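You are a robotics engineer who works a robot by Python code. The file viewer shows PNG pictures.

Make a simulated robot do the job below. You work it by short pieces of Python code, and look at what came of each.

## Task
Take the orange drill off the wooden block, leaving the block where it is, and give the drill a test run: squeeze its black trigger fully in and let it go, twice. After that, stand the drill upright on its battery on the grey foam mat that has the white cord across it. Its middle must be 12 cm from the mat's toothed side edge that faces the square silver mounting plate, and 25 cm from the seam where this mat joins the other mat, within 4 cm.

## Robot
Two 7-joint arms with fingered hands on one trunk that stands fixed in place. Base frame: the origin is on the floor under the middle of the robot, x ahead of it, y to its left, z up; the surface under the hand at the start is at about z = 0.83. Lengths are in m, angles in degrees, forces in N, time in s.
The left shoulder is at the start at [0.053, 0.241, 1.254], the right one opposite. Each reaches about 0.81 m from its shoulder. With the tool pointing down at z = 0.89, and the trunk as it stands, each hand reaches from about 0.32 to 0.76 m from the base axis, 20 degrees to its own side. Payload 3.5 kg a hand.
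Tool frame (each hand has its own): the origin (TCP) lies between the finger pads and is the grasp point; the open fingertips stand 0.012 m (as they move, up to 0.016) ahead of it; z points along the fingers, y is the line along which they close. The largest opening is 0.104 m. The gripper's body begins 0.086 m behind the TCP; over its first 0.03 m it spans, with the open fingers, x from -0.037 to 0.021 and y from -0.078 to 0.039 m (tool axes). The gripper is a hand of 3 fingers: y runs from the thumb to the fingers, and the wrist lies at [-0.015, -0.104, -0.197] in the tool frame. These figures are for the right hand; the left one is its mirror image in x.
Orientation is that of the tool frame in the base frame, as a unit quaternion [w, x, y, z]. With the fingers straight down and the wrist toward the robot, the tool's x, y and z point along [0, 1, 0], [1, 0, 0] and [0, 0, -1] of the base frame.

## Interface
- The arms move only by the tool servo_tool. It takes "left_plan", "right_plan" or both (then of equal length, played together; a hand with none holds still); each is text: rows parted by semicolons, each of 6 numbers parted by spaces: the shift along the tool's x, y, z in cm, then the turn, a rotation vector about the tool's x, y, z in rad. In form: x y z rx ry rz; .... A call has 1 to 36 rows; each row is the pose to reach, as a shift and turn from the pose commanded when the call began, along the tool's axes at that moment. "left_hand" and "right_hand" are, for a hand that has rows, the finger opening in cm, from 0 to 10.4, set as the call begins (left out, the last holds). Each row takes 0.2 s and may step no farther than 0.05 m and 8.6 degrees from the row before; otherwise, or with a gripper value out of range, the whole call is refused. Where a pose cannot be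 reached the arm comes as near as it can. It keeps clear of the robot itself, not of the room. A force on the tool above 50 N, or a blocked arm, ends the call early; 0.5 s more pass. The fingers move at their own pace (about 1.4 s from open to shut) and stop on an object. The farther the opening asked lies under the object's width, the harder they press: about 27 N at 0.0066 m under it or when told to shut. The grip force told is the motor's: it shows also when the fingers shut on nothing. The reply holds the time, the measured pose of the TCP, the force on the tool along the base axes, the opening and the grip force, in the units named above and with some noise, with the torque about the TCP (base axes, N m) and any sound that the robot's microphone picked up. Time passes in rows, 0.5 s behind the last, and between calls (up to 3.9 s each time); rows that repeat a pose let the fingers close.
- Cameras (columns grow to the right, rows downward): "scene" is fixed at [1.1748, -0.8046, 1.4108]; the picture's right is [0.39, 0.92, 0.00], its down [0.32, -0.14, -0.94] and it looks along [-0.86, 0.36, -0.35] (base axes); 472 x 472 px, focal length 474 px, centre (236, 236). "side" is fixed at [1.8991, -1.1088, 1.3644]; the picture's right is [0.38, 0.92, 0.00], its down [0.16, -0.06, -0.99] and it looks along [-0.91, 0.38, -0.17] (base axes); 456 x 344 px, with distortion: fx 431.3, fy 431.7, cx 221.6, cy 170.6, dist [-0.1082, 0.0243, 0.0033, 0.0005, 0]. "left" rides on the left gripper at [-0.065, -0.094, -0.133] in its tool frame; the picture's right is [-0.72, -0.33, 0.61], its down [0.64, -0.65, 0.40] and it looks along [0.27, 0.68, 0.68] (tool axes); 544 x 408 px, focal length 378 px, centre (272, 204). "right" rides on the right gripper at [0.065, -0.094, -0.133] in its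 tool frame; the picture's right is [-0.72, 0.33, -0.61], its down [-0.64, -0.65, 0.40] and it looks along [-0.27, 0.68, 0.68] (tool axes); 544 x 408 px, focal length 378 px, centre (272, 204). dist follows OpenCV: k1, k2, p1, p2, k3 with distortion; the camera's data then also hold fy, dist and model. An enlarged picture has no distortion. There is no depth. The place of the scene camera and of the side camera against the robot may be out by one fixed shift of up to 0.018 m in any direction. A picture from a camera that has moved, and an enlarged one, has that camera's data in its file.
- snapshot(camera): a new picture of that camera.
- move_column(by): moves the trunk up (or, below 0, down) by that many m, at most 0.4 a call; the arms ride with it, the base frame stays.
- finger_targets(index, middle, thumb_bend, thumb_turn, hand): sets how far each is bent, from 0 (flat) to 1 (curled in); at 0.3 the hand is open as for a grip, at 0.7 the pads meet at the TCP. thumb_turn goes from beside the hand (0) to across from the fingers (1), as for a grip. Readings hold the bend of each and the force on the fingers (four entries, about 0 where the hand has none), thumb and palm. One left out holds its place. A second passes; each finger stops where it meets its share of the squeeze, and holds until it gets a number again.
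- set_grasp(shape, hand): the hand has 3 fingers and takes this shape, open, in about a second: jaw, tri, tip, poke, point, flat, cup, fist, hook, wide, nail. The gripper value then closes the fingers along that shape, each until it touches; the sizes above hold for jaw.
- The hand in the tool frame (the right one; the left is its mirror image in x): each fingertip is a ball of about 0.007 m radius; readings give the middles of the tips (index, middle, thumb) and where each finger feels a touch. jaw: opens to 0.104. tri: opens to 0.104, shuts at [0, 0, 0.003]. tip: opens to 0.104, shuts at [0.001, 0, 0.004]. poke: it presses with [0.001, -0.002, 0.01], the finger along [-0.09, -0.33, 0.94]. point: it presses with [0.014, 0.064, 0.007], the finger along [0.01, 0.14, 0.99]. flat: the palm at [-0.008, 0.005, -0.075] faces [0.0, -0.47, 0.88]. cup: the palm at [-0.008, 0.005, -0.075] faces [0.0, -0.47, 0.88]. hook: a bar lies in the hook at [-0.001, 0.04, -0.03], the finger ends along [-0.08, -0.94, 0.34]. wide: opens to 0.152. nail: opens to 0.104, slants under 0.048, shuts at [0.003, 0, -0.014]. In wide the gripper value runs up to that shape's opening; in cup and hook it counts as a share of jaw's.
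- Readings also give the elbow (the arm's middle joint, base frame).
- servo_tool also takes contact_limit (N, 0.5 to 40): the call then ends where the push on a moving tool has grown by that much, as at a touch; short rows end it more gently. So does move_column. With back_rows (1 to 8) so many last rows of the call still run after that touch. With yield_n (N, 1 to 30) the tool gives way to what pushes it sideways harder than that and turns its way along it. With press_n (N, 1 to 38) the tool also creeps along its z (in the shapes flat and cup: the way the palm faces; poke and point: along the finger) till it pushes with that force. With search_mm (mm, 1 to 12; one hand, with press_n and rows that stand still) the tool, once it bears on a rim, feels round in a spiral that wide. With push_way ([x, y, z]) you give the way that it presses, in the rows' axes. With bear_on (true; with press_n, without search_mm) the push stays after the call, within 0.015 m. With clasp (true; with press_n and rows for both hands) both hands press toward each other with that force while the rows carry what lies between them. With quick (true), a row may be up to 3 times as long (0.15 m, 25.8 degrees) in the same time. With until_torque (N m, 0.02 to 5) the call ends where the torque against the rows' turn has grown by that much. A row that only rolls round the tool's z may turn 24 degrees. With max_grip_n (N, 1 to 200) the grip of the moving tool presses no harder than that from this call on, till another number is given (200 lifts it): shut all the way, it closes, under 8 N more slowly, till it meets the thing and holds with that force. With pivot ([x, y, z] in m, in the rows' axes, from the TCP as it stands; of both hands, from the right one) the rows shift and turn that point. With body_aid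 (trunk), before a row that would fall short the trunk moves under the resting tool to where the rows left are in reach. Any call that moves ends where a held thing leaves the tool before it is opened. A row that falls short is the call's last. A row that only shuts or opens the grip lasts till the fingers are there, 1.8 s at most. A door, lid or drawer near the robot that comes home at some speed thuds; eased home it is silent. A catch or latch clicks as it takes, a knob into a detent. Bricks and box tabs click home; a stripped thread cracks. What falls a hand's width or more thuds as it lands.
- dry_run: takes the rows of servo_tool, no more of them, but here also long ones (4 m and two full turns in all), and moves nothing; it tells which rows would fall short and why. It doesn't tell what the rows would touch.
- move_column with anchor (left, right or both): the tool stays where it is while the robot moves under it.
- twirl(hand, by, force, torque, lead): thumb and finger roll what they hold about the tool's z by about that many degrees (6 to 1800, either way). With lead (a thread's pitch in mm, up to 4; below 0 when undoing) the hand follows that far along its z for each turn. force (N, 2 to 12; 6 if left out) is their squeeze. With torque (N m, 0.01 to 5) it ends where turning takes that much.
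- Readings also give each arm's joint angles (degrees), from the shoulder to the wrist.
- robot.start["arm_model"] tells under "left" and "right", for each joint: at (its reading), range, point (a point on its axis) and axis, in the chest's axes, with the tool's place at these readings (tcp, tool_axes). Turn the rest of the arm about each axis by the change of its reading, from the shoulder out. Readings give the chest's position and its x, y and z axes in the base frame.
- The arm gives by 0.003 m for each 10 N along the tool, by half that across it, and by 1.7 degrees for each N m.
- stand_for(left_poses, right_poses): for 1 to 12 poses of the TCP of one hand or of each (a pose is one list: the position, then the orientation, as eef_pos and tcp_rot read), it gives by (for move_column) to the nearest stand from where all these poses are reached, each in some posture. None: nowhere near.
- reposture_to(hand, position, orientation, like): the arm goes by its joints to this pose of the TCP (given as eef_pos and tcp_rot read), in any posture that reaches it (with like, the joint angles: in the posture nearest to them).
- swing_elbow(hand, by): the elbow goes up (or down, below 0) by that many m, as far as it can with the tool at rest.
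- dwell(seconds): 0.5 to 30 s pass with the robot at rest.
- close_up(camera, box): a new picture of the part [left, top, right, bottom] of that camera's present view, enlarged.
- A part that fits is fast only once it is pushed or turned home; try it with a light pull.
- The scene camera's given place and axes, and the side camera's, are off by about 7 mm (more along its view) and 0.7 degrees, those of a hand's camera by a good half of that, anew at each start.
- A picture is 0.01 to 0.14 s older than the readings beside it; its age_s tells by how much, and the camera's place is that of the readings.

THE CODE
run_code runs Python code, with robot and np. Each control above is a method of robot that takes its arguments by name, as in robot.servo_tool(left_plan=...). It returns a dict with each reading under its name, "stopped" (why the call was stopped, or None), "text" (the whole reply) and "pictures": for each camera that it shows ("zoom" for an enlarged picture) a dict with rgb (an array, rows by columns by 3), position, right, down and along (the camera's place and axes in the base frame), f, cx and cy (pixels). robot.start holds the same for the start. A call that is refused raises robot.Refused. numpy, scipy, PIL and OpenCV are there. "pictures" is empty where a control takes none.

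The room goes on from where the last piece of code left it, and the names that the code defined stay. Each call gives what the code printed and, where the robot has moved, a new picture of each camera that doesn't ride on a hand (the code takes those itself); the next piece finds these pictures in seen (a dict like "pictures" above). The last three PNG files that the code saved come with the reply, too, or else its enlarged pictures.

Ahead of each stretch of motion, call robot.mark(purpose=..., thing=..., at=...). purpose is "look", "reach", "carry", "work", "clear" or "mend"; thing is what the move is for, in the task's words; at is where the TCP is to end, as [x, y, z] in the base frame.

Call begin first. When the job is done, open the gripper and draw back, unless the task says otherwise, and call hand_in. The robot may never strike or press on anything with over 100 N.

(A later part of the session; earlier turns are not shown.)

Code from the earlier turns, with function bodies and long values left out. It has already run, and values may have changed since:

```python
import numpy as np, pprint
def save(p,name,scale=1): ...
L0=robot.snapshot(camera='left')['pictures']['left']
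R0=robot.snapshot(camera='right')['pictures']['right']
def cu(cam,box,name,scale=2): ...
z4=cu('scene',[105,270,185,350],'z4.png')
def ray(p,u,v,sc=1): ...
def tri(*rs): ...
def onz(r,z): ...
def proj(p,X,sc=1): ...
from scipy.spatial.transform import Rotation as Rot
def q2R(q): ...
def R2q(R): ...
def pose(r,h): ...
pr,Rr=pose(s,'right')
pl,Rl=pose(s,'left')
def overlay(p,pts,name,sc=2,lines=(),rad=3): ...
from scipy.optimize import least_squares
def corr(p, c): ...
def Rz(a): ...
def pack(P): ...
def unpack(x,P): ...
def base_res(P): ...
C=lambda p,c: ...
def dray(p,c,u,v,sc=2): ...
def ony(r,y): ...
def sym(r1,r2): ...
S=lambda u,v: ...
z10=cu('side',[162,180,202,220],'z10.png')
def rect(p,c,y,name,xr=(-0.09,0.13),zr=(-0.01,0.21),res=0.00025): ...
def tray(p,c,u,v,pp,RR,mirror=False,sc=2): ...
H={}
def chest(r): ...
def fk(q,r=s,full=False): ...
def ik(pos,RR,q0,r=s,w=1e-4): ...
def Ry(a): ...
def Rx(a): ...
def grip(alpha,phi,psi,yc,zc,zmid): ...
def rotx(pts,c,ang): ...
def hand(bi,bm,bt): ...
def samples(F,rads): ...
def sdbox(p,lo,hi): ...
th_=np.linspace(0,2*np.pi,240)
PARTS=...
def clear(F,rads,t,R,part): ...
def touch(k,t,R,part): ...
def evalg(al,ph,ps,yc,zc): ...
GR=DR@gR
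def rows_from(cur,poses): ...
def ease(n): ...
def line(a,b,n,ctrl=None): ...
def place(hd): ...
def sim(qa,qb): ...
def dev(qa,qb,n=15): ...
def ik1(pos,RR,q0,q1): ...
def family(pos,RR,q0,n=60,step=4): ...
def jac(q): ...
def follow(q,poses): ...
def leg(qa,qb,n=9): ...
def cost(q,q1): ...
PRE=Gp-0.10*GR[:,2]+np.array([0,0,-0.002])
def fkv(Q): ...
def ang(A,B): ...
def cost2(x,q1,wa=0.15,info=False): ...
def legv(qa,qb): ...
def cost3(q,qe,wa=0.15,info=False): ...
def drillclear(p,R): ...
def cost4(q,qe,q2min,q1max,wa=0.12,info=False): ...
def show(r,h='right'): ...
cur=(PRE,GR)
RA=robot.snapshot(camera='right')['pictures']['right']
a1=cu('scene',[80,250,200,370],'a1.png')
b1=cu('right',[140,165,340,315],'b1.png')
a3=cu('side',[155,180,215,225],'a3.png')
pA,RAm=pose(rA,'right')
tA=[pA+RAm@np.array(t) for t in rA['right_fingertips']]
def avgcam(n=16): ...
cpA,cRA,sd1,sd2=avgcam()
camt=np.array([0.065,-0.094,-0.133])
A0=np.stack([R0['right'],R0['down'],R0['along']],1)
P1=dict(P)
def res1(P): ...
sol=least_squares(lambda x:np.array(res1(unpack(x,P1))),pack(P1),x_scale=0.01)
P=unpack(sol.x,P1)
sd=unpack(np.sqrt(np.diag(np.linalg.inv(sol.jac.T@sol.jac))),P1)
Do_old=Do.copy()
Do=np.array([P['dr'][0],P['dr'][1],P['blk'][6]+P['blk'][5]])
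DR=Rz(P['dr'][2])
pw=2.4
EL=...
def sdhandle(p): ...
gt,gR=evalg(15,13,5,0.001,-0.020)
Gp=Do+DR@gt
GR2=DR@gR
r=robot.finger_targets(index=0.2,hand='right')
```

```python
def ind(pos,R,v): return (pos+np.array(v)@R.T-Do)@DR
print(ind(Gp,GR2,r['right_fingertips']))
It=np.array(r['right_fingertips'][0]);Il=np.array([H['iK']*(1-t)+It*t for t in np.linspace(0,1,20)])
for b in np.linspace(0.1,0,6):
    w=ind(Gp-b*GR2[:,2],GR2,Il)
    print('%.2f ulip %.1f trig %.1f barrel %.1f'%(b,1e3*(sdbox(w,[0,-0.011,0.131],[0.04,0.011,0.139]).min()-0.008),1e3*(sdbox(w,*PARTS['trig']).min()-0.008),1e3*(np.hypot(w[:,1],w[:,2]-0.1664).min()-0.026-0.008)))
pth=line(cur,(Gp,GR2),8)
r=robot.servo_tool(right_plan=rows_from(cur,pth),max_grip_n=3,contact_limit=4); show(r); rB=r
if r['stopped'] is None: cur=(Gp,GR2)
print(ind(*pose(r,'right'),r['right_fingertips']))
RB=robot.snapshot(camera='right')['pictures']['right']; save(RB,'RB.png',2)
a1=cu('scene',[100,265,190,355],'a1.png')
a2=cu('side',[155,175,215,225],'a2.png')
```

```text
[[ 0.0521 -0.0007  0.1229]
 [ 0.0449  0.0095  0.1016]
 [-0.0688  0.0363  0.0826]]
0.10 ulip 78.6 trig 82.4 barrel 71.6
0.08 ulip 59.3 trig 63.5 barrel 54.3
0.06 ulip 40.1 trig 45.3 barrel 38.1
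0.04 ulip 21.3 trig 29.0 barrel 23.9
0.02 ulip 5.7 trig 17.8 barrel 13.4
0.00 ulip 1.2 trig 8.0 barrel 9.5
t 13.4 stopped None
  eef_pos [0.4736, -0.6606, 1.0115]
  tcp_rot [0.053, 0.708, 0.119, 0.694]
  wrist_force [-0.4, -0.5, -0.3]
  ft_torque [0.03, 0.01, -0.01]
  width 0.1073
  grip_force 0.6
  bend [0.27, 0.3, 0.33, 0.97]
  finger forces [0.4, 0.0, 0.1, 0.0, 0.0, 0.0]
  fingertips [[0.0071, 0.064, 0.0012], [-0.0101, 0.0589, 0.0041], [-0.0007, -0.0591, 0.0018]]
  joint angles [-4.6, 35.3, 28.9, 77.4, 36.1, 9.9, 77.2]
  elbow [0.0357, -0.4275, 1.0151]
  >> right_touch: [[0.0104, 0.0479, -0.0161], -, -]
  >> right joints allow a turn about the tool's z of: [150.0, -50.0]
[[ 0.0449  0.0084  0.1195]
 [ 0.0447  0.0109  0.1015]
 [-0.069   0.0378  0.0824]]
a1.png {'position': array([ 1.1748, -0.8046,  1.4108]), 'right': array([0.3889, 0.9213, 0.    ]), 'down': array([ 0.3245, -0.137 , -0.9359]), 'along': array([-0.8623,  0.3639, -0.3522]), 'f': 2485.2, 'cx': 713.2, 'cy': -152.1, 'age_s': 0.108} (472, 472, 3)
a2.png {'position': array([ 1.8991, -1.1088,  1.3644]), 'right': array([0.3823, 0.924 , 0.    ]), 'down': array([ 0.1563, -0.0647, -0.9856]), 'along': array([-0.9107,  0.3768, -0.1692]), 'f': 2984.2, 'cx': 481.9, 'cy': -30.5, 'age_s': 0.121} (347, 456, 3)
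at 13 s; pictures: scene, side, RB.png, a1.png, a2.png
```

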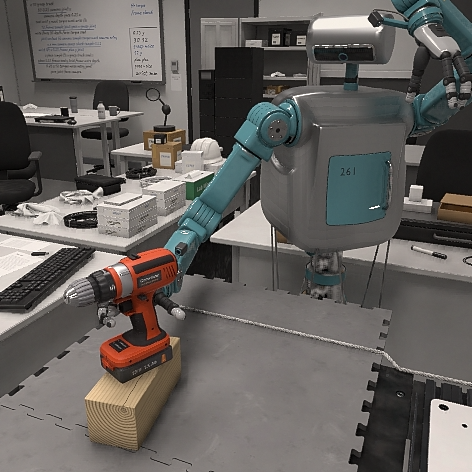

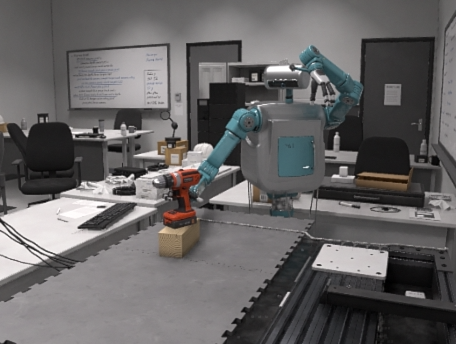

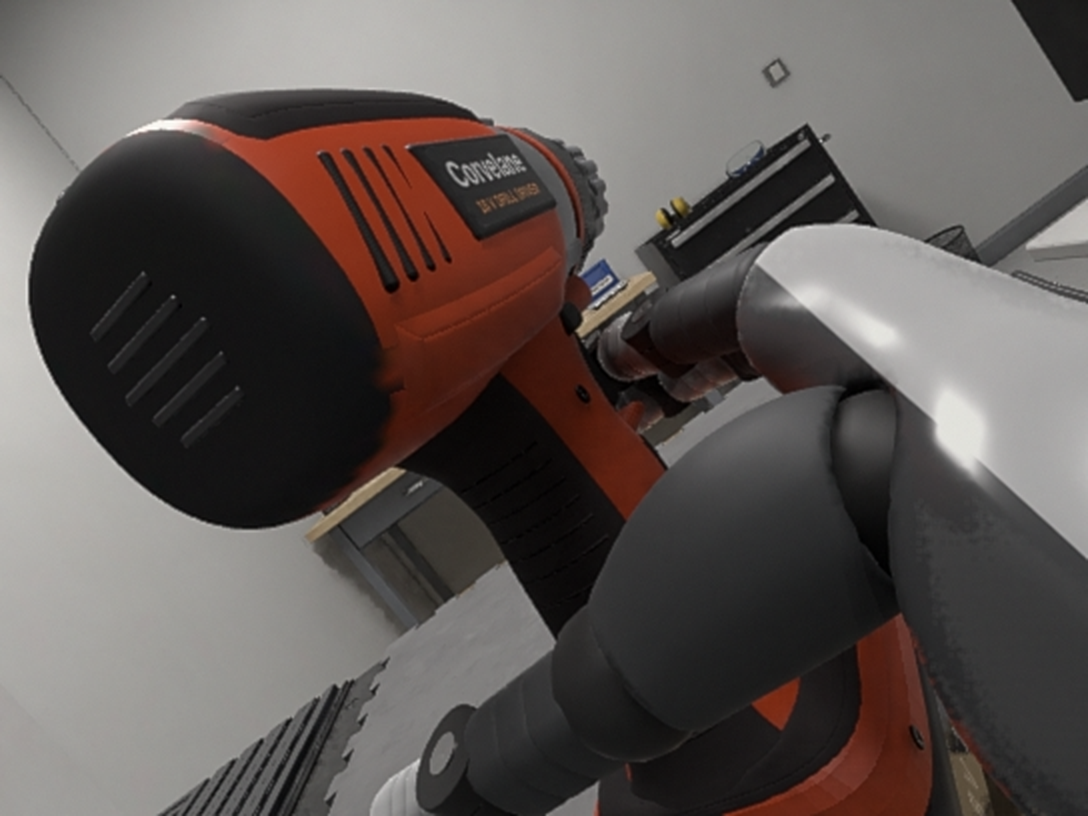

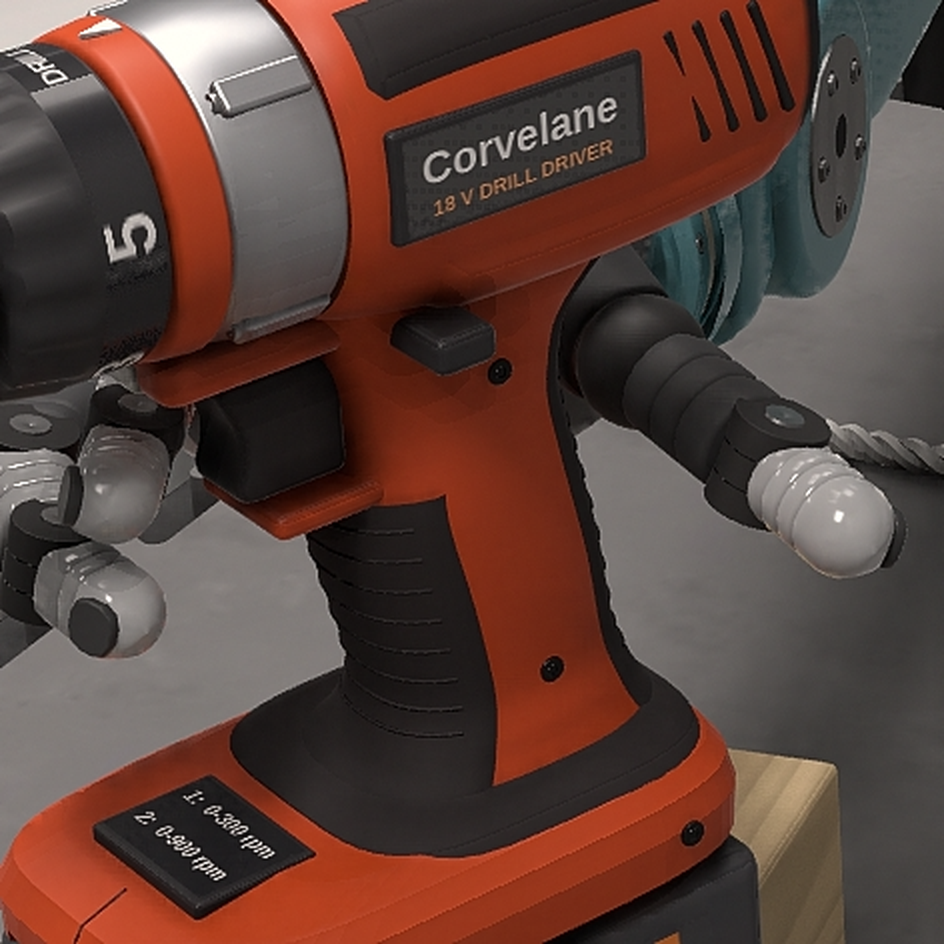

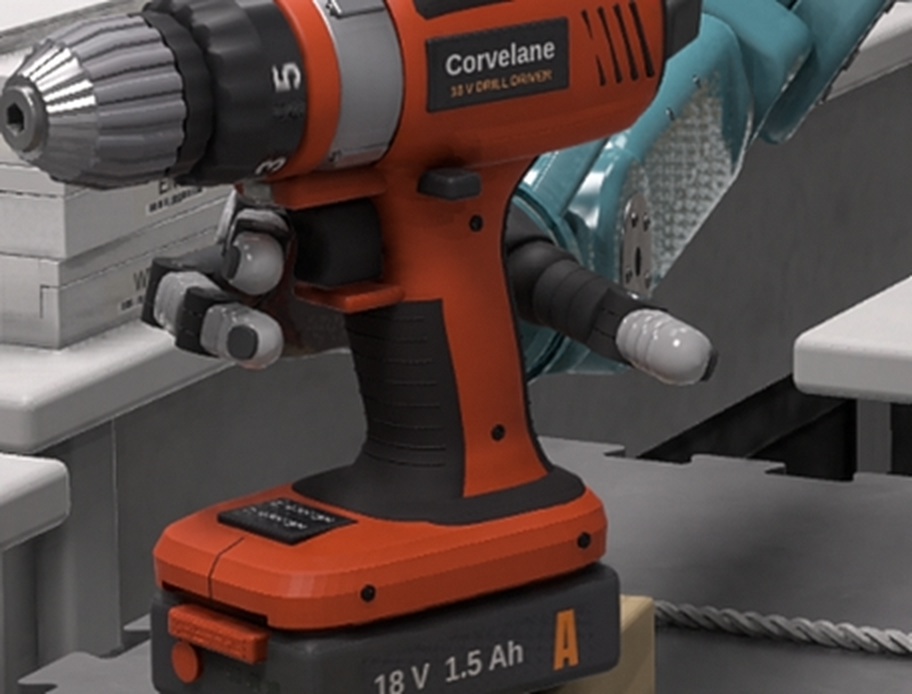

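```python
print(r['text'])
print('touch in drill',ind(*pose(r,'right'),[0.0104,0.0479,-0.0161]))
DP={'s1':P['s1'],'s2':P['s2'],'bf':np.array([P['scr'][0]/2,P['scr'][1],P['scr'][2]]),'br':np.array([-P['scr'][0]/2,P['scr'][1],P['scr'][2]]),'chuck':np.array([P['chuck'][0],0,P['chuck'][1]]),'trg':P['trg'],'lip':np.array([P['lip'][0],P['lip'][1],P['lip'][2]])}
for k,v in list(DP.items()):
    if k!='chuck': DP[k+'R']=v*[1,-1,1]
for p,c in ((a1,'scene'),(a2,'side'),(RB,'right')):
    print(c,{k:proj(C(p,c),Do+DR@v,2).round(0).tolist() for k,v in DP.items()})
    print(proj(C(p,c),[pose(r,'right')[0]+pose(r,'right')[1]@t for t in r['right_fingertips']],2))
b2=cu('right',[250,130,370,220],'b2.png')
a4=cu('scene',[55,250,185,400],'a4.png')
```

```text
t: 13.4
left_eef_pos: [0.4414, -0.0875, 1.3379]
left_tcp_rot: [0.0, 0.707, 0.707, -0.001]
left_wrist_force: [0.1, 0.4, 0.3]
left_ft_torque: [-0.02, 0.0, 0.0]
left_width: 0.1037
left_grip_force: 0.0
left_shape: jaw
left_bend: [0.3, 0.3, 0.3, 0.97]
left_finger forces: [0.0, 0.0, 0.0, 0.1, 0.0, 0.1]
left_fingertips: [[-0.0058, 0.058, 0.0029], [0.0111, 0.0593, 0.004], [-0.0003, -0.0583, 0.0022]]
left_joint angles: [118.6, -10.5, -59.3, 70.2, 64.0, -115.1, 71.2]
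left_elbow: [0.3155, 0.1582, 1.3855]
right_eef_pos: [0.4736, -0.6606, 1.0115]
right_tcp_rot: [0.053, 0.708, 0.119, 0.694]
right_wrist_force: [-0.4, -0.5, -0.3]
right_ft_torque: [0.03, 0.01, -0.01]
right_width: 0.1073
right_grip_force: 0.6
right_shape: fingers
right_bend: [0.27, 0.3, 0.33, 0.97]
right_finger forces: [0.4, 0.0, 0.1, 0.0, 0.0, 0.0]
right_fingertips: [[0.0071, 0.064, 0.0012], [-0.0101, 0.0589, 0.0041], [-0.0007, -0.0591, 0.0018]]
right_touch: [[0.0104, 0.0479, -0.0161], -, -]
right_joint angles: [-4.6, 35.3, 28.9, 77.4, 36.1, 9.9, 77.2]
right_elbow: [0.0357, -0.4275, 1.0151]
right joints allow a turn about the tool's z of: [150.0, -50.0]
trunk travel left (down, up): [-0.35, 0.404]
chest position: [0.0335, 0.0006, 1.2567]
chest axes: [[0.9959, 0.0, -0.0903], [0.0, 1.0, 0.0], [0.0903, 0.0, 0.9959]]
touch in drill [ 0.0246 -0.0042  0.1194]
scene {'s1': [493.0, 369.0], 's2': [545.0, 666.0], 'bf': [304.0, 1003.0], 'br': [684.0, 833.0], 'chuck': [-376.0, 335.0], 'trg': [234.0, 497.0], 'lip': [272.0, 536.0], 's1R': [380.0, 296.0], 's2R': [433.0, 586.0], 'bfR': [76.0, 810.0], 'brR': [447.0, 659.0], 'trgR': [194.0, 467.0], 'lipR': [199.0, 483.0]}
[[112.6313 496.1166]
 [132.0319 606.8276]
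 [852.1294 533.1058]]
side {'s1': [473.0, 222.0], 's2': [495.0, 431.0], 'bf': [359.0, 591.0], 'br': [580.0, 541.0], 'chuck': [5.0, 110.0], 'trg': [319.0, 285.0], 'lip': [341.0, 309.0], 's1R': [394.0, 201.0], 's2R': [416.0, 407.0], 'bfR': [193.0, 534.0], 'brR': [412.0, 487.0], 'trgR': [290.0, 277.0], 'lipR': [290.0, 295.0]}
[[255.1297 264.4016]
 [263.0434 336.421 ]
 [685.4642 357.3759]]
right {'s1': [480.0, 464.0], 's2': [625.0, 673.0], 'bf': [671.0, 631.0], 'br': [618.0, 831.0], 'chuck': [579.0, 182.0], 'trg': [597.0, 413.0], 'lip': [593.0, 444.0], 's1R': [598.0, 387.0], 's2R': [758.0, 619.0], 'bfR': [898.0, 534.0], 'brR': [935.0, 740.0], 'trgR': [635.0, 388.0], 'lipR': [662.0, 402.0]}
[[591.1666 363.4285]
 [621.6989 417.6965]
 [422.3754 823.8155]]
b2.png {'position': array([ 0.333, -0.566,  1.057]), 'right': array([-0.5843, -0.5454, -0.6009]), 'down': array([ 0.3353,  0.5121, -0.7908]), 'along': array([ 0.739 , -0.6636, -0.1163]), 'f': 1713.2, 'cx': 99.7, 'cy': 335.5, 'age_s': 0.101} (408, 544, 3)
a4.png {'position': array([ 1.1748, -0.8046,  1.4108]), 'right': array([0.3889, 0.9213, 0.    ]), 'down': array([ 0.3245, -0.137 , -0.9359]), 'along': array([-0.8623,  0.3639, -0.3522]), 'f': 1491.1, 'cx': 601.0, 'cy': -44.1, 'age_s': 0.108} (472, 472, 3)
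at 13 s; pictures: b2.png, a4.png
```

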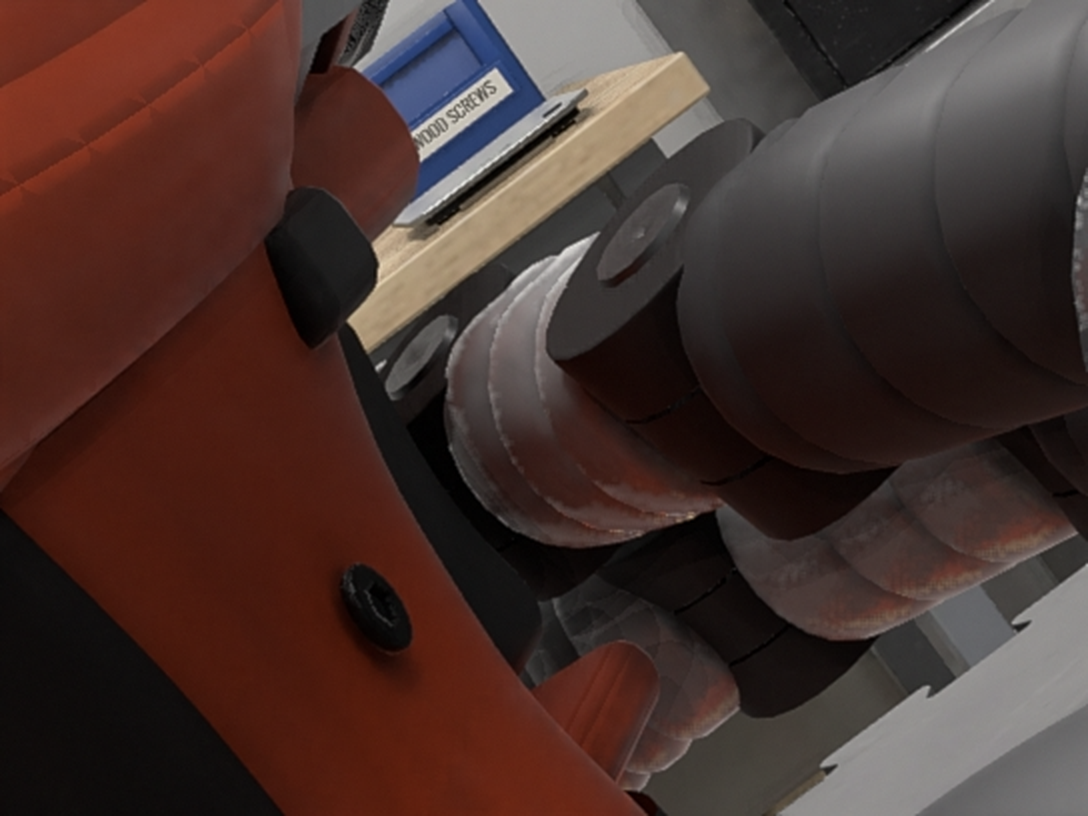

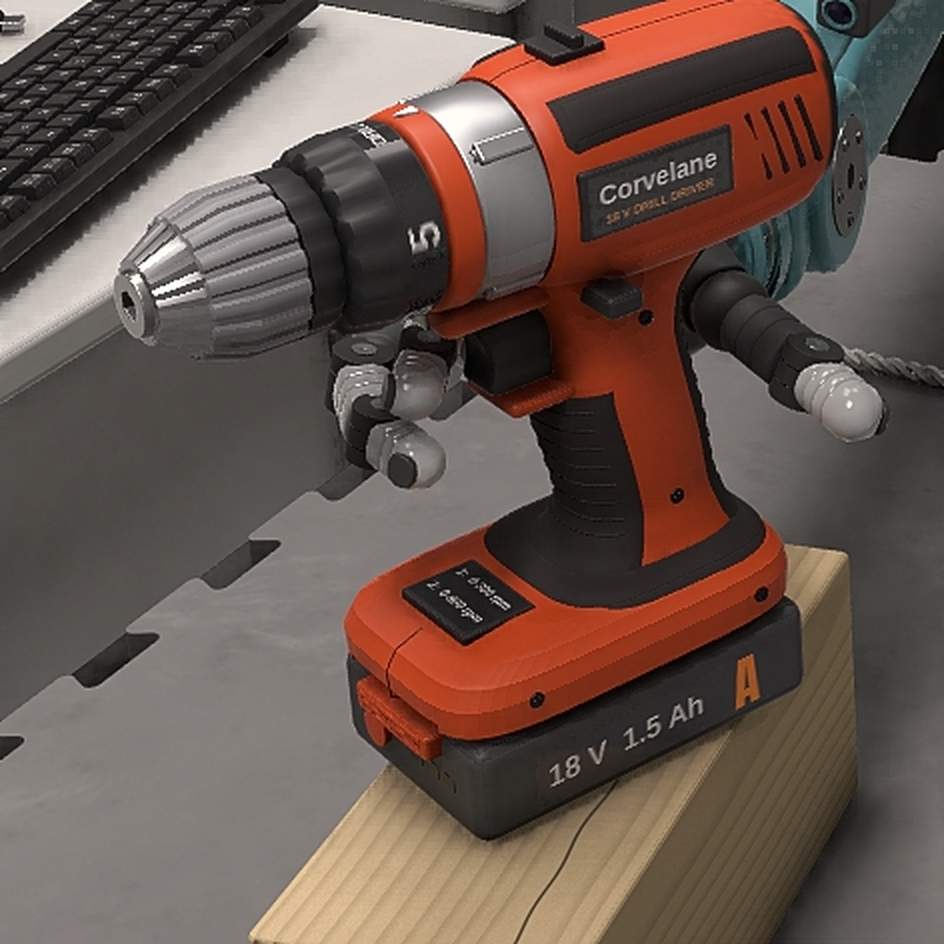

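```python
def fitdrill(obs,x0=None,dof=6):
    def T(x):
        x=np.r_[x,np.zeros(6)][:6] if dof==6 else np.array([x[0],x[1],0,0,0,x[2]])
        return x0[0]+x[:3],Rot.from_rotvec(x[3:]).as_matrix()@x0[1]
    def f(x):
        o,R=T(x);return np.concatenate([(proj(C(p,c),o+R@DP[k],2)-np.array(uv))/sg for p,c,k,uv,sg in obs])
    so=least_squares(f,np.zeros(dof),x_scale=0.01);o,R=T(so.x)
    print('res',so.fun.round(1),'sd',np.sqrt(np.diag(np.linalg.inv(so.jac.T@so.jac))))
    print('origin',o,'ypr',Rot.from_matrix(R).as_euler('ZYX',degrees=True).round(2));return o,R
obs=[(a1,'scene','s1',(499,371),2),(a1,'scene','s2',(552,668),2),(a1,'scene','br',(692,832),2),(a4,'scene','bf',(537,700),1.5),(a4,'scene','chuck',(128,300),3),
(a2,'side','s1',(476,222),2),(a2,'side','s2',(498,432),2),(a2,'side','bf',(368,593),2),(a2,'side','br',(583,541),2),(a2,'side','chuck',(14,115),3),(b2,'right','s1R',(376,608),12),(RB,'right','brR',(917,738),4)]
D1=fitdrill(obs,(Do,DR),3);D1b=fitdrill(obs,(Do,DR),6); print(DR.T@(D1[0]-Do))
print('trigger corner',proj(C(a1,'scene'),D1[0]+D1[1]@DP['trg'],2),'seen (243,502)')
print('block',proj(C(a4,'scene'),np.array([P['blk'][0],P['blk'][1],P['blk'][6]])+Rz(P['blk'][2])@np.array([-P['blk'][3]/2,P['blk'][4]/2,P['blk'][5]]),2),'seen (849,552)')
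```

```text
res [ 0.6  0.9  0.2  0.9  0.3  1.5 -0.4  0.1  0.1  0.6  0.8  0.6  0.7  0.1
 -0.3  0.   1.   0.1  0.1 -0.6  3.2 -1.4  2.3  0.3] sd [0.0003 0.0002 0.0049]
origin [ 0.4598 -0.6806  0.9142] ypr [-68.94   0.     0.  ]
res [ 0.5  0.6  0.2  0.3  0.3  1.  -0.7  0.  -0.4  1.   0.9 -0.2  0.8 -0.8
 -0.4 -0.4  1.1 -0.7  0.  -0.7  1.4 -2.1  0.9 -0.6] sd [0.0007 0.0003 0.0002 0.0025 0.0059 0.0056]
origin [ 0.4601 -0.6807  0.9148] ypr [-69.04   0.18  -0.26]
[0.0001 0.0021 0.    ]
trigger corner [243.2028 503.1785] seen (243,502)
block [847.6222 554.3841] seen (849,552)
at 13 s; pictures: none, as the robot has not moved
```

```python
robot.mark(purpose='reach',thing='orange drill',at=[round(float(v),3) for v in Gp])
r=robot.finger_targets(index=0.19,hand='right'); show(r)
Do,DR=D1
FR=(0.009,0.0085,0.007); PARTS['trig']=([0,-0.007,0.110],[0.0245,0.007,0.131])
for a in [(16,13,5,0.001,-0.018),(18,13,5,-0.001,-0.018),(18,15,6,-0.001,-0.018),(20,15,6,0.0,-0.018),(16,15,6,-0.001,-0.015),(16,15,6,-0.002,-0.012)]:
    t,R=evalg(*a); print('    ',(Do+DR@t-Gp)*1000,np.degrees(ang(DR@R,GR2)).round(1))
```

```text
t 14.5 stopped None
  eef_pos [0.4736, -0.6606, 1.0118]
  tcp_rot [0.053, 0.708, 0.12, 0.694]
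  wrist_force [0.2, 0.9, -0.5]
  ft_torque [0.0, -0.03, 0.01]
  width 0.1122
  grip_force 0.0
  bend [0.23, 0.3, 0.29, 0.97]
  finger forces [0.0, 0.0, 0.0, 0.0, 0.0, 0.0]
  fingertips [[0.008, 0.0674, -0.0017], [-0.0101, 0.0589, 0.0041], [0.0004, -0.0596, 0.0025]]
  joint angles [-4.6, 35.3, 28.9, 77.4, 36.1, 9.9, 77.3]
  elbow [0.0357, -0.4275, 1.0151]
  >> right_mean force: [-0.45, -0.13, -0.2]
(16, 13, 5, 0.001, -0.018) bm 0.62 2 [0.0111 0.012  0.0921] bt 0.53 1 [-0.0473  0.0064  0.0924] bi 0.27 0.36 [ 0.0226 -0.0103  0.1163] lipm 0.2 ulip 3.1 wrist 0.062
     [-0.2999  0.4086 -0.3872] 0.3
(18, 13, 5, -0.001, -0.018) bm 0.64 2 [0.0111 0.0121 0.0921] bt 0.51 1 [-0.0469  0.0072  0.0925] bi 0.30 0.38 [ 0.0221 -0.0113  0.1163] lipm 0.2 ulip 3.3 wrist 0.061
     [-0.0883 -2.1339  0.2594] 1.9
(18, 15, 6, -0.001, -0.018) bm 0.64 2 [0.0117 0.0109 0.0917] bt 0.51 1 [-0.0473  0.0072  0.0898] bi 0.28 0.37 [ 0.0223 -0.0113  0.1168] lipm 0.7 ulip 2.3 wrist 0.057
     [-0.059  -1.6754 -1.3526] 2.8
(20, 15, 6, 0.0, -0.018) bm 0.63 2 [0.0121 0.0101 0.0921] bt 0.52 1 [-0.0469  0.0083  0.0899] bi 0.28 0.36 [ 0.0224 -0.0108  0.1168] lipm 0.7 ulip 2.8 wrist 0.055
     [-0.095  -1.3197 -1.3325] 4.3
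(16, 15, 6, -0.001, -0.015) bm 0.61 2 [0.0114 0.0114 0.0913] bt 0.51 1 [-0.0477  0.0063  0.0894] bi 0.29 0.37 [ 0.0226 -0.0104  0.1164] lipm 0.4 ulip 2.8 wrist 0.058
     [-3.0618 -1.3643 -1.6815] 2.2
(16, 15, 6, -0.002, -0.012) bm 0.60 2 [0.0114 0.0108 0.091 ] bt 0.50 1 [-0.0476  0.0062  0.089 ] bi 0.31 0.39 [ 0.0224 -0.0107  0.116 ] lipm 0.0 ulip 3.7 wrist 0.059
     [-5.9441 -2.6132 -1.5704] 2.2
at 15 s; pictures: scene, side
```

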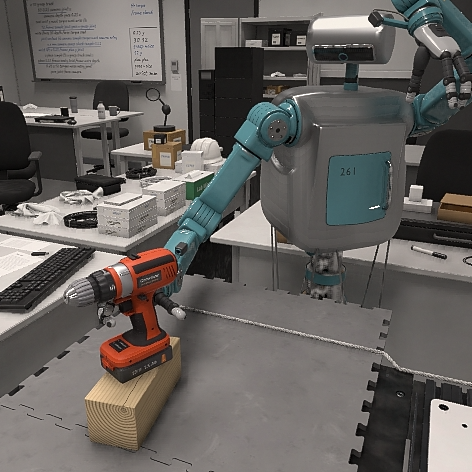

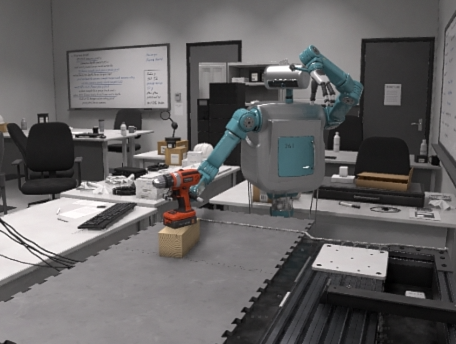

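```python
gt,gR=evalg(18,15,8,-0.001,-0.020)
Gp=Do+DR@gt+np.array([0,0,-0.0005]);GR=DR@gR; print(Gp,Gp-cur[0],np.degrees(ang(GR,cur[1])))
print(ind(Gp,GR,r['right_fingertips']))
robot.mark(purpose='reach',thing='orange drill',at=[round(float(v),3) for v in Gp])
r=robot.servo_tool(right_plan=rows_from(cur,line(cur,(Gp,GR),2))); show(r); cur=(Gp,GR)
if r['stopped'] is None and max(r['right_finger forces'])<0.5 and r['right_bend'][0]<0.26:
    r=robot.finger_targets(middle=0.75,thumb_bend=0.7,hand='right'); show(r)
print(ind(*pose(r,'right'),r['right_fingertips']))
a1=cu('scene',[100,265,190,355],'a1.png')
a2=cu('side',[155,175,215,225],'a2.png')
b2=cu('right',[250,130,370,220],'b2.png')
```

```text
(18, 15, 8, -0.001, -0.02) bm 0.65 1 [0.0154 0.0026 0.0935] bt 0.50 1 [-0.0477  0.0064  0.0893] bi 0.27 0.35 [ 0.0226 -0.0108  0.117 ] lipm 1.0 ulip 1.8 wrist 0.061
[ 0.4746 -0.6627  1.0086] [ 0.0023 -0.0014 -0.003 ] 3.583820719969498
[[ 0.048   0.0014  0.1215]
 [ 0.0466  0.0068  0.1015]
 [-0.0655  0.0389  0.0776]]
t 15.4 stopped None
  eef_pos [0.4745, -0.6639, 1.01]
  tcp_rot [0.078, 0.715, 0.128, 0.683]
  wrist_force [0.0, -1.4, 0.1]
  ft_torque [0.03, 0.0, -0.04]
  width 0.1075
  grip_force 0.8
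  bend [0.26, 0.3, 0.29, 0.97]
  finger forces [2.2, 0.0, 0.0, 0.0, 0.0, 0.1]
  fingertips [[0.0075, 0.0631, 0.0008], [-0.0101, 0.0589, 0.0041], [-0.0001, -0.059, 0.0026]]
  joint angles [-3.1, 33.8, 29.8, 76.9, 34.1, 9.8, 74.1]
  elbow [0.0421, -0.4199, 1.0126]
  >> right_touch: [[0.0103, 0.0474, -0.0172], -, -]
  >> right joints allow a turn about the tool's z of: [150.0, -50.0]
[[ 0.0459  0.0044  0.121 ]
 [ 0.0476  0.0063  0.1028]
 [-0.0637  0.0382  0.0787]]
a1.png {'position': array([ 1.1748, -0.8046,  1.4108]), 'right': array([0.3889, 0.9213, 0.    ]), 'down': array([ 0.3245, -0.137 , -0.9359]), 'along': array([-0.8623,  0.3639, -0.3522]), 'f': 2485.2, 'cx': 713.2, 'cy': -152.1, 'age_s': 0.111} (472, 472, 3)
a2.png {'position': array([ 1.8991, -1.1088,  1.3644]), 'right': array([0.3823, 0.924 , 0.    ]), 'down': array([ 0.1563, -0.0647, -0.9856]), 'along': array([-0.9107,  0.3768, -0.1692]), 'f': 2984.2, 'cx': 481.9, 'cy': -30.5, 'age_s': 0.124} (347, 456, 3)
b2.png {'position': array([ 0.337 , -0.5622,  1.0512]), 'right': array([-0.6109, -0.5571, -0.5625]), 'down': array([ 0.3325,  0.4643, -0.8209]), 'along': array([ 0.7185, -0.6885, -0.0985]), 'f': 1713.2, 'cx': 99.7, 'cy': 335.5, 'age_s': 0.104} (408, 544, 3)
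at 15 s; pictures: scene, side, a1.png, a2.png, b2.png
```

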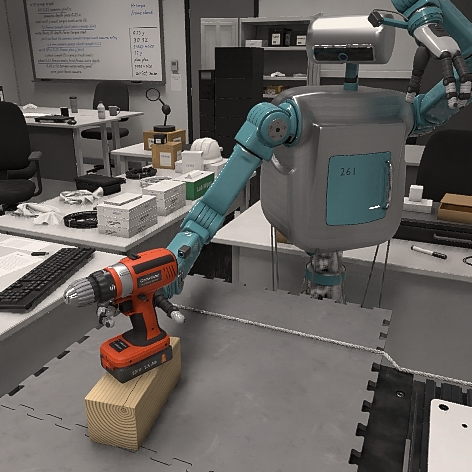

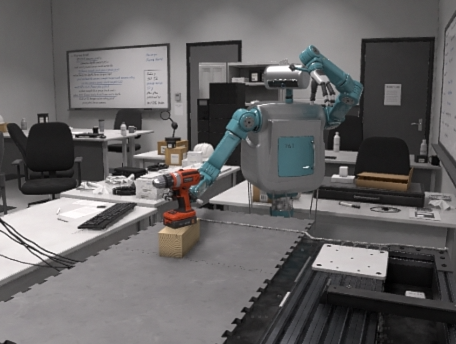

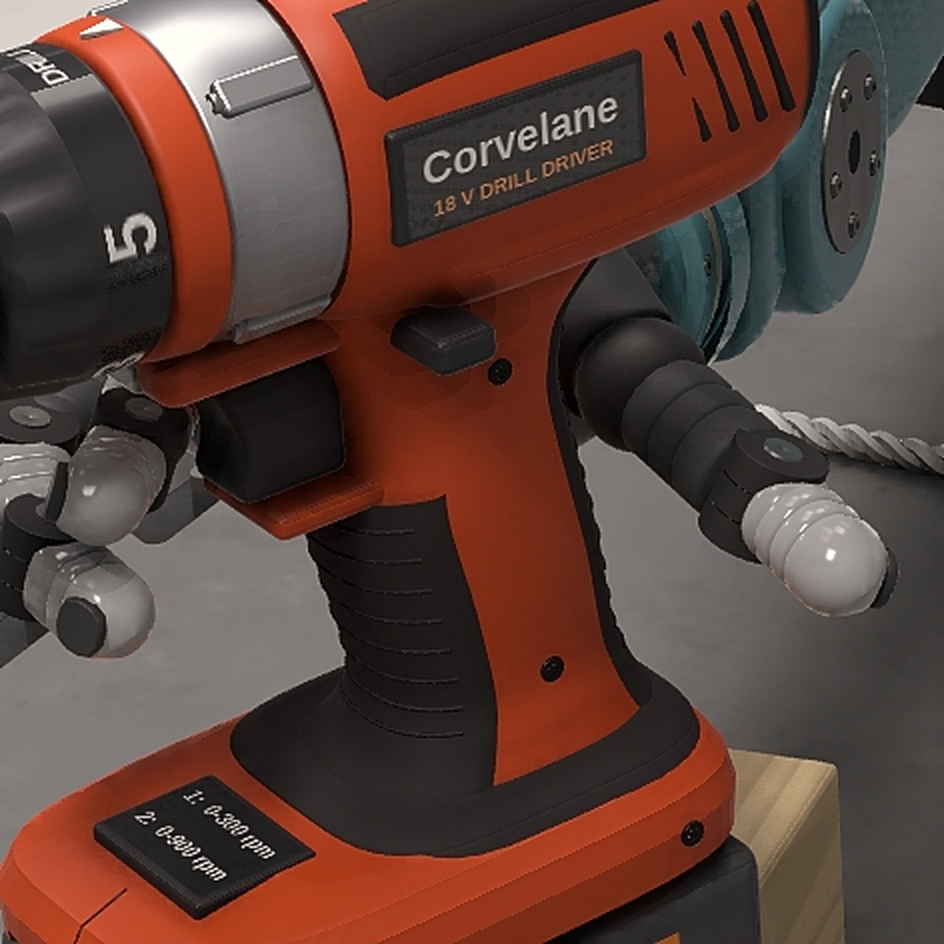

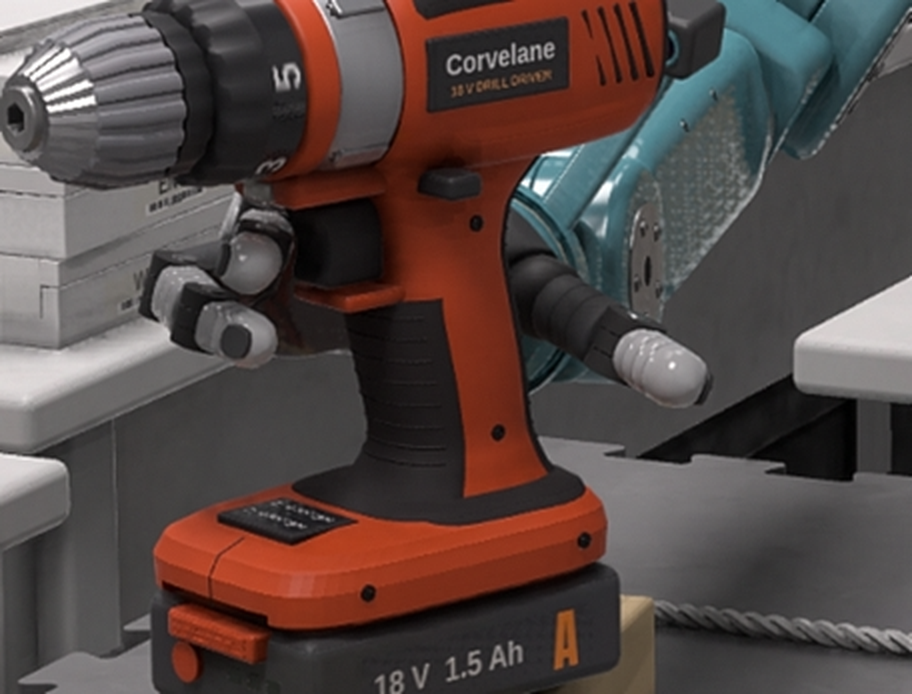

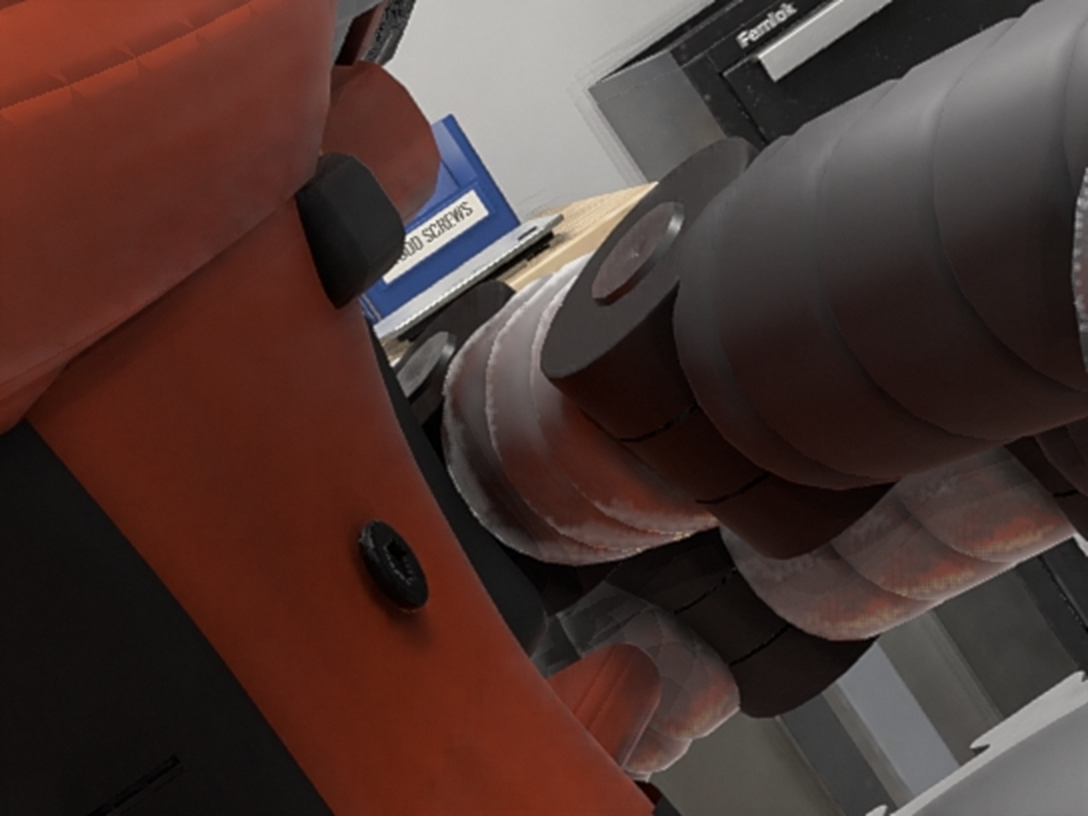

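```python
print('ori err',np.degrees(ang(pose(r,'right')[1],GR)),'touch',ind(*pose(r,'right'),[0.0103,0.0474,-0.0172]))
for a in [(18,15,8,-0.007,-0.018),(20,14,7,-0.006,-0.018),(22,14,7,-0.005,-0.018),(22,14,7,-0.005,-0.016),(22,14,6,-0.006,-0.017),(25,14,7,-0.004,-0.017)]:
    t,R=evalg(*a); print('    ',(Do+DR@t-Gp)*1000,np.degrees(ang(DR@R,GR)).round(1),'idx0.3 clear %.1f'%(1e3*clear(hand(.3,0,0)[0],FR,t,R,'trig')[0]),'hnd %.1f'%(1e3*clear(hand(.44,0,0)[0],FR,t,R,'handle')[0]))
print('now idx0.3 clear %.1f'%(1e3*clear(hand(.3,0,0)[0],FR,DR.T@(pose(r,'right')[0]-Do),DR.T@pose(r,'right')[1],'trig')[0]))
```

```text
ori err 0.11464455673976215 touch [ 0.0254 -0.0081  0.1202]
(18, 15, 8, -0.007, -0.018) bm 0.68 2 [0.0105 0.0124 0.0898] bt 0.44 1 [-0.0477  0.0067  0.0885] bi 0.34 0.42 [ 0.0221 -0.0115  0.1164] lipm 0.3 ulip 2.6 wrist 0.062
     [-1.5341 -5.8574  1.7186] 0.0 idx0.3 clear 3.0 hnd 3.3
(20, 14, 7, -0.006, -0.018) bm 0.67 2 [0.0112 0.0116 0.0908] bt 0.46 1 [-0.0472  0.0079  0.0902] bi 0.34 0.43 [ 0.0221 -0.0112  0.1162] lipm 0.2 ulip 3.0 wrist 0.061
     [-1.9009 -5.8075  2.8212] 2.6 idx0.3 clear 3.7 hnd 3.2
(22, 14, 7, -0.005, -0.018) bm 0.66 2 [0.0114 0.0109 0.0912] bt 0.47 1 [-0.0467  0.009   0.0905] bi 0.34 0.42 [ 0.0224 -0.0107  0.1164] lipm 0.4 ulip 3.1 wrist 0.06
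     [-2.0999 -5.4519  2.9904] 4.5 idx0.3 clear 3.6 hnd 2.4
(22, 14, 7, -0.005, -0.016) bm 0.65 2 [0.0117 0.0102 0.0913] bt 0.47 1 [-0.0471  0.0071  0.0906] bi 0.34 0.42 [ 0.0226 -0.0105  0.1163] lipm 0.3 ulip 3.7 wrist 0.06
     [-4.0994 -5.4428  3.0129] 4.5 idx0.3 clear 4.3 hnd 2.7
(22, 14, 6, -0.006, -0.017) bm 0.66 2 [0.0115 0.0109 0.0914] bt 0.46 1 [-0.047   0.0078  0.0907] bi 0.35 0.43 [ 0.0219 -0.0119  0.1162] lipm 0.2 ulip 3.7 wrist 0.058
     [-3.2877 -6.4838  3.5913] 5.0 idx0.3 clear 5.2 hnd 3.8
(25, 14, 7, -0.004, -0.017) bm 0.64 2 [0.0121 0.01   0.0916] bt 0.48 1 [-0.0464  0.0096  0.0906] bi 0.35 0.42 [ 0.0219 -0.0118  0.1164] lipm 0.3 ulip 4.4 wrist 0.057
     [-3.3324 -5.3348  3.1013] 7.4 idx0.3 clear 4.4 hnd 1.9
now idx0.3 clear -1.9
at 15 s; pictures: none, as the robot has not moved
```

```python
gt,gR=evalg(20,15,7,-0.0065,-0.0195)
print('idx0.3 clear %.1f'%(1e3*clear(hand(.3,0,0)[0],FR,gt,gR,'trig')[0]))
Gp=Do+DR@gt+np.array([0,0,-0.0008]);GR=DR@gR; print(Gp,Gp-cur[0],np.degrees(ang(GR,cur[1])))
robot.mark(purpose='reach',thing='orange drill',at=[round(float(v),3) for v in Gp])
mid=(Gp-0.001*GR[:,2],GR)
r=robot.servo_tool(right_plan=rows_from(cur,line(cur,mid,2))); show(r); cur=mid
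if r['stopped'] is None and max(r['right_finger forces'])<0.5:
    r=robot.servo_tool(right_plan=rows_from(cur,[(Gp,GR)]),max_grip_n=200); show(r); cur=(Gp,GR)
print(ind(*pose(r,'right'),r['right_fingertips']))
a1=cu('scene',[100,265,190,355],'a1.png')
a2=cu('side',[155,175,215,225],'a2.png')
b2=cu('right',[250,130,370,220],'b2.png')
```

```text
(20, 15, 7, -0.0065, -0.0195) bm 0.68 2 [0.011  0.0117 0.0907] bt 0.45 1 [-0.0477  0.0063  0.0893] bi 0.34 0.42 [ 0.0216 -0.012   0.1165] lipm 0.4 ulip 2.3 wrist 0.058
idx0.3 clear 3.1
[ 0.4741 -0.6688  1.0104] [-0.0004 -0.006   0.0017] 2.4566606277036036
t 16.3 stopped None
  eef_pos [0.4731, -0.6677, 1.0104]
  tcp_rot [0.089, 0.706, 0.114, 0.693]
  wrist_force [0.3, -0.6, 0.1]
  ft_torque [-0.03, 0.01, -0.01]
  width 0.1046
  grip_force 0.0
  bend [0.28, 0.3, 0.3, 0.97]
  finger forces [0.1, 0.0, 0.0, 0.0, 0.0, 0.0]
  fingertips [[0.0071, 0.06, 0.0016], [-0.0101, 0.0589, 0.0041], [-0.0001, -0.059, 0.0026]]
  joint angles [-1.4, 32.4, 30.6, 75.6, 33.8, 11.1, 73.1]
  elbow [0.0483, -0.4139, 1.0066]
  >> right joints allow a turn about the tool's z of: [160.0, -50.0]
t 17.1 stopped None
  eef_pos [0.4743, -0.6696, 1.0108]
  tcp_rot [0.089, 0.706, 0.114, 0.693]
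  wrist_force [0.9, -0.1, 0.1]
  ft_torque [0.0, 0.01, 0.02]
  width 0.1186
  grip_force 0.1
  bend [0.2, 0.3, 0.29, 0.97]
  finger forces [0.1, 0.0, 0.1, 0.0, 0.0, 0.0]
  fingertips [[0.0084, 0.0736, -0.0052], [-0.0101, 0.0589, 0.0041], [0.0003, -0.0607, 0.0015]]
  joint angles [-1.2, 32.5, 30.5, 75.4, 33.7, 11.1, 73.1]
  elbow [0.0495, -0.415, 1.0069]
  >> right joints allow a turn about the tool's z of: [160.0, -50.0]
[[ 0.0578 -0.0092  0.1257]
 [ 0.0524  0.002   0.1035]
 [-0.0598  0.0377  0.0796]]
a1.png {'position': array([ 1.1748, -0.8046,  1.4108]), 'right': array([0.3889, 0.9213, 0.    ]), 'down': array([ 0.3245, -0.137 , -0.9359]), 'along': array([-0.8623,  0.3639, -0.3522]), 'f': 2485.2, 'cx': 713.2, 'cy': -152.1, 'age_s': 0.133} (472, 472, 3)
a2.png {'position': array([ 1.8991, -1.1088,  1.3644]), 'right': array([0.3823, 0.924 , 0.    ]), 'down': array([ 0.1563, -0.0647, -0.9856]), 'along': array([-0.9107,  0.3768, -0.1692]), 'f': 2984.2, 'cx': 481.9, 'cy': -30.5, 'age_s': 0.112} (347, 456, 3)
b2.png {'position': array([ 0.3394, -0.5638,  1.0483]), 'right': array([-0.612 , -0.5369, -0.5807]), 'down': array([ 0.3703,  0.4544, -0.8102]), 'along': array([ 0.6989, -0.7108, -0.0792]), 'f': 1713.2, 'cx': 99.7, 'cy': 335.5, 'age_s': 0.126} (408, 544, 3)
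at 17 s; pictures: scene, side, a1.png, a2.png, b2.png
```

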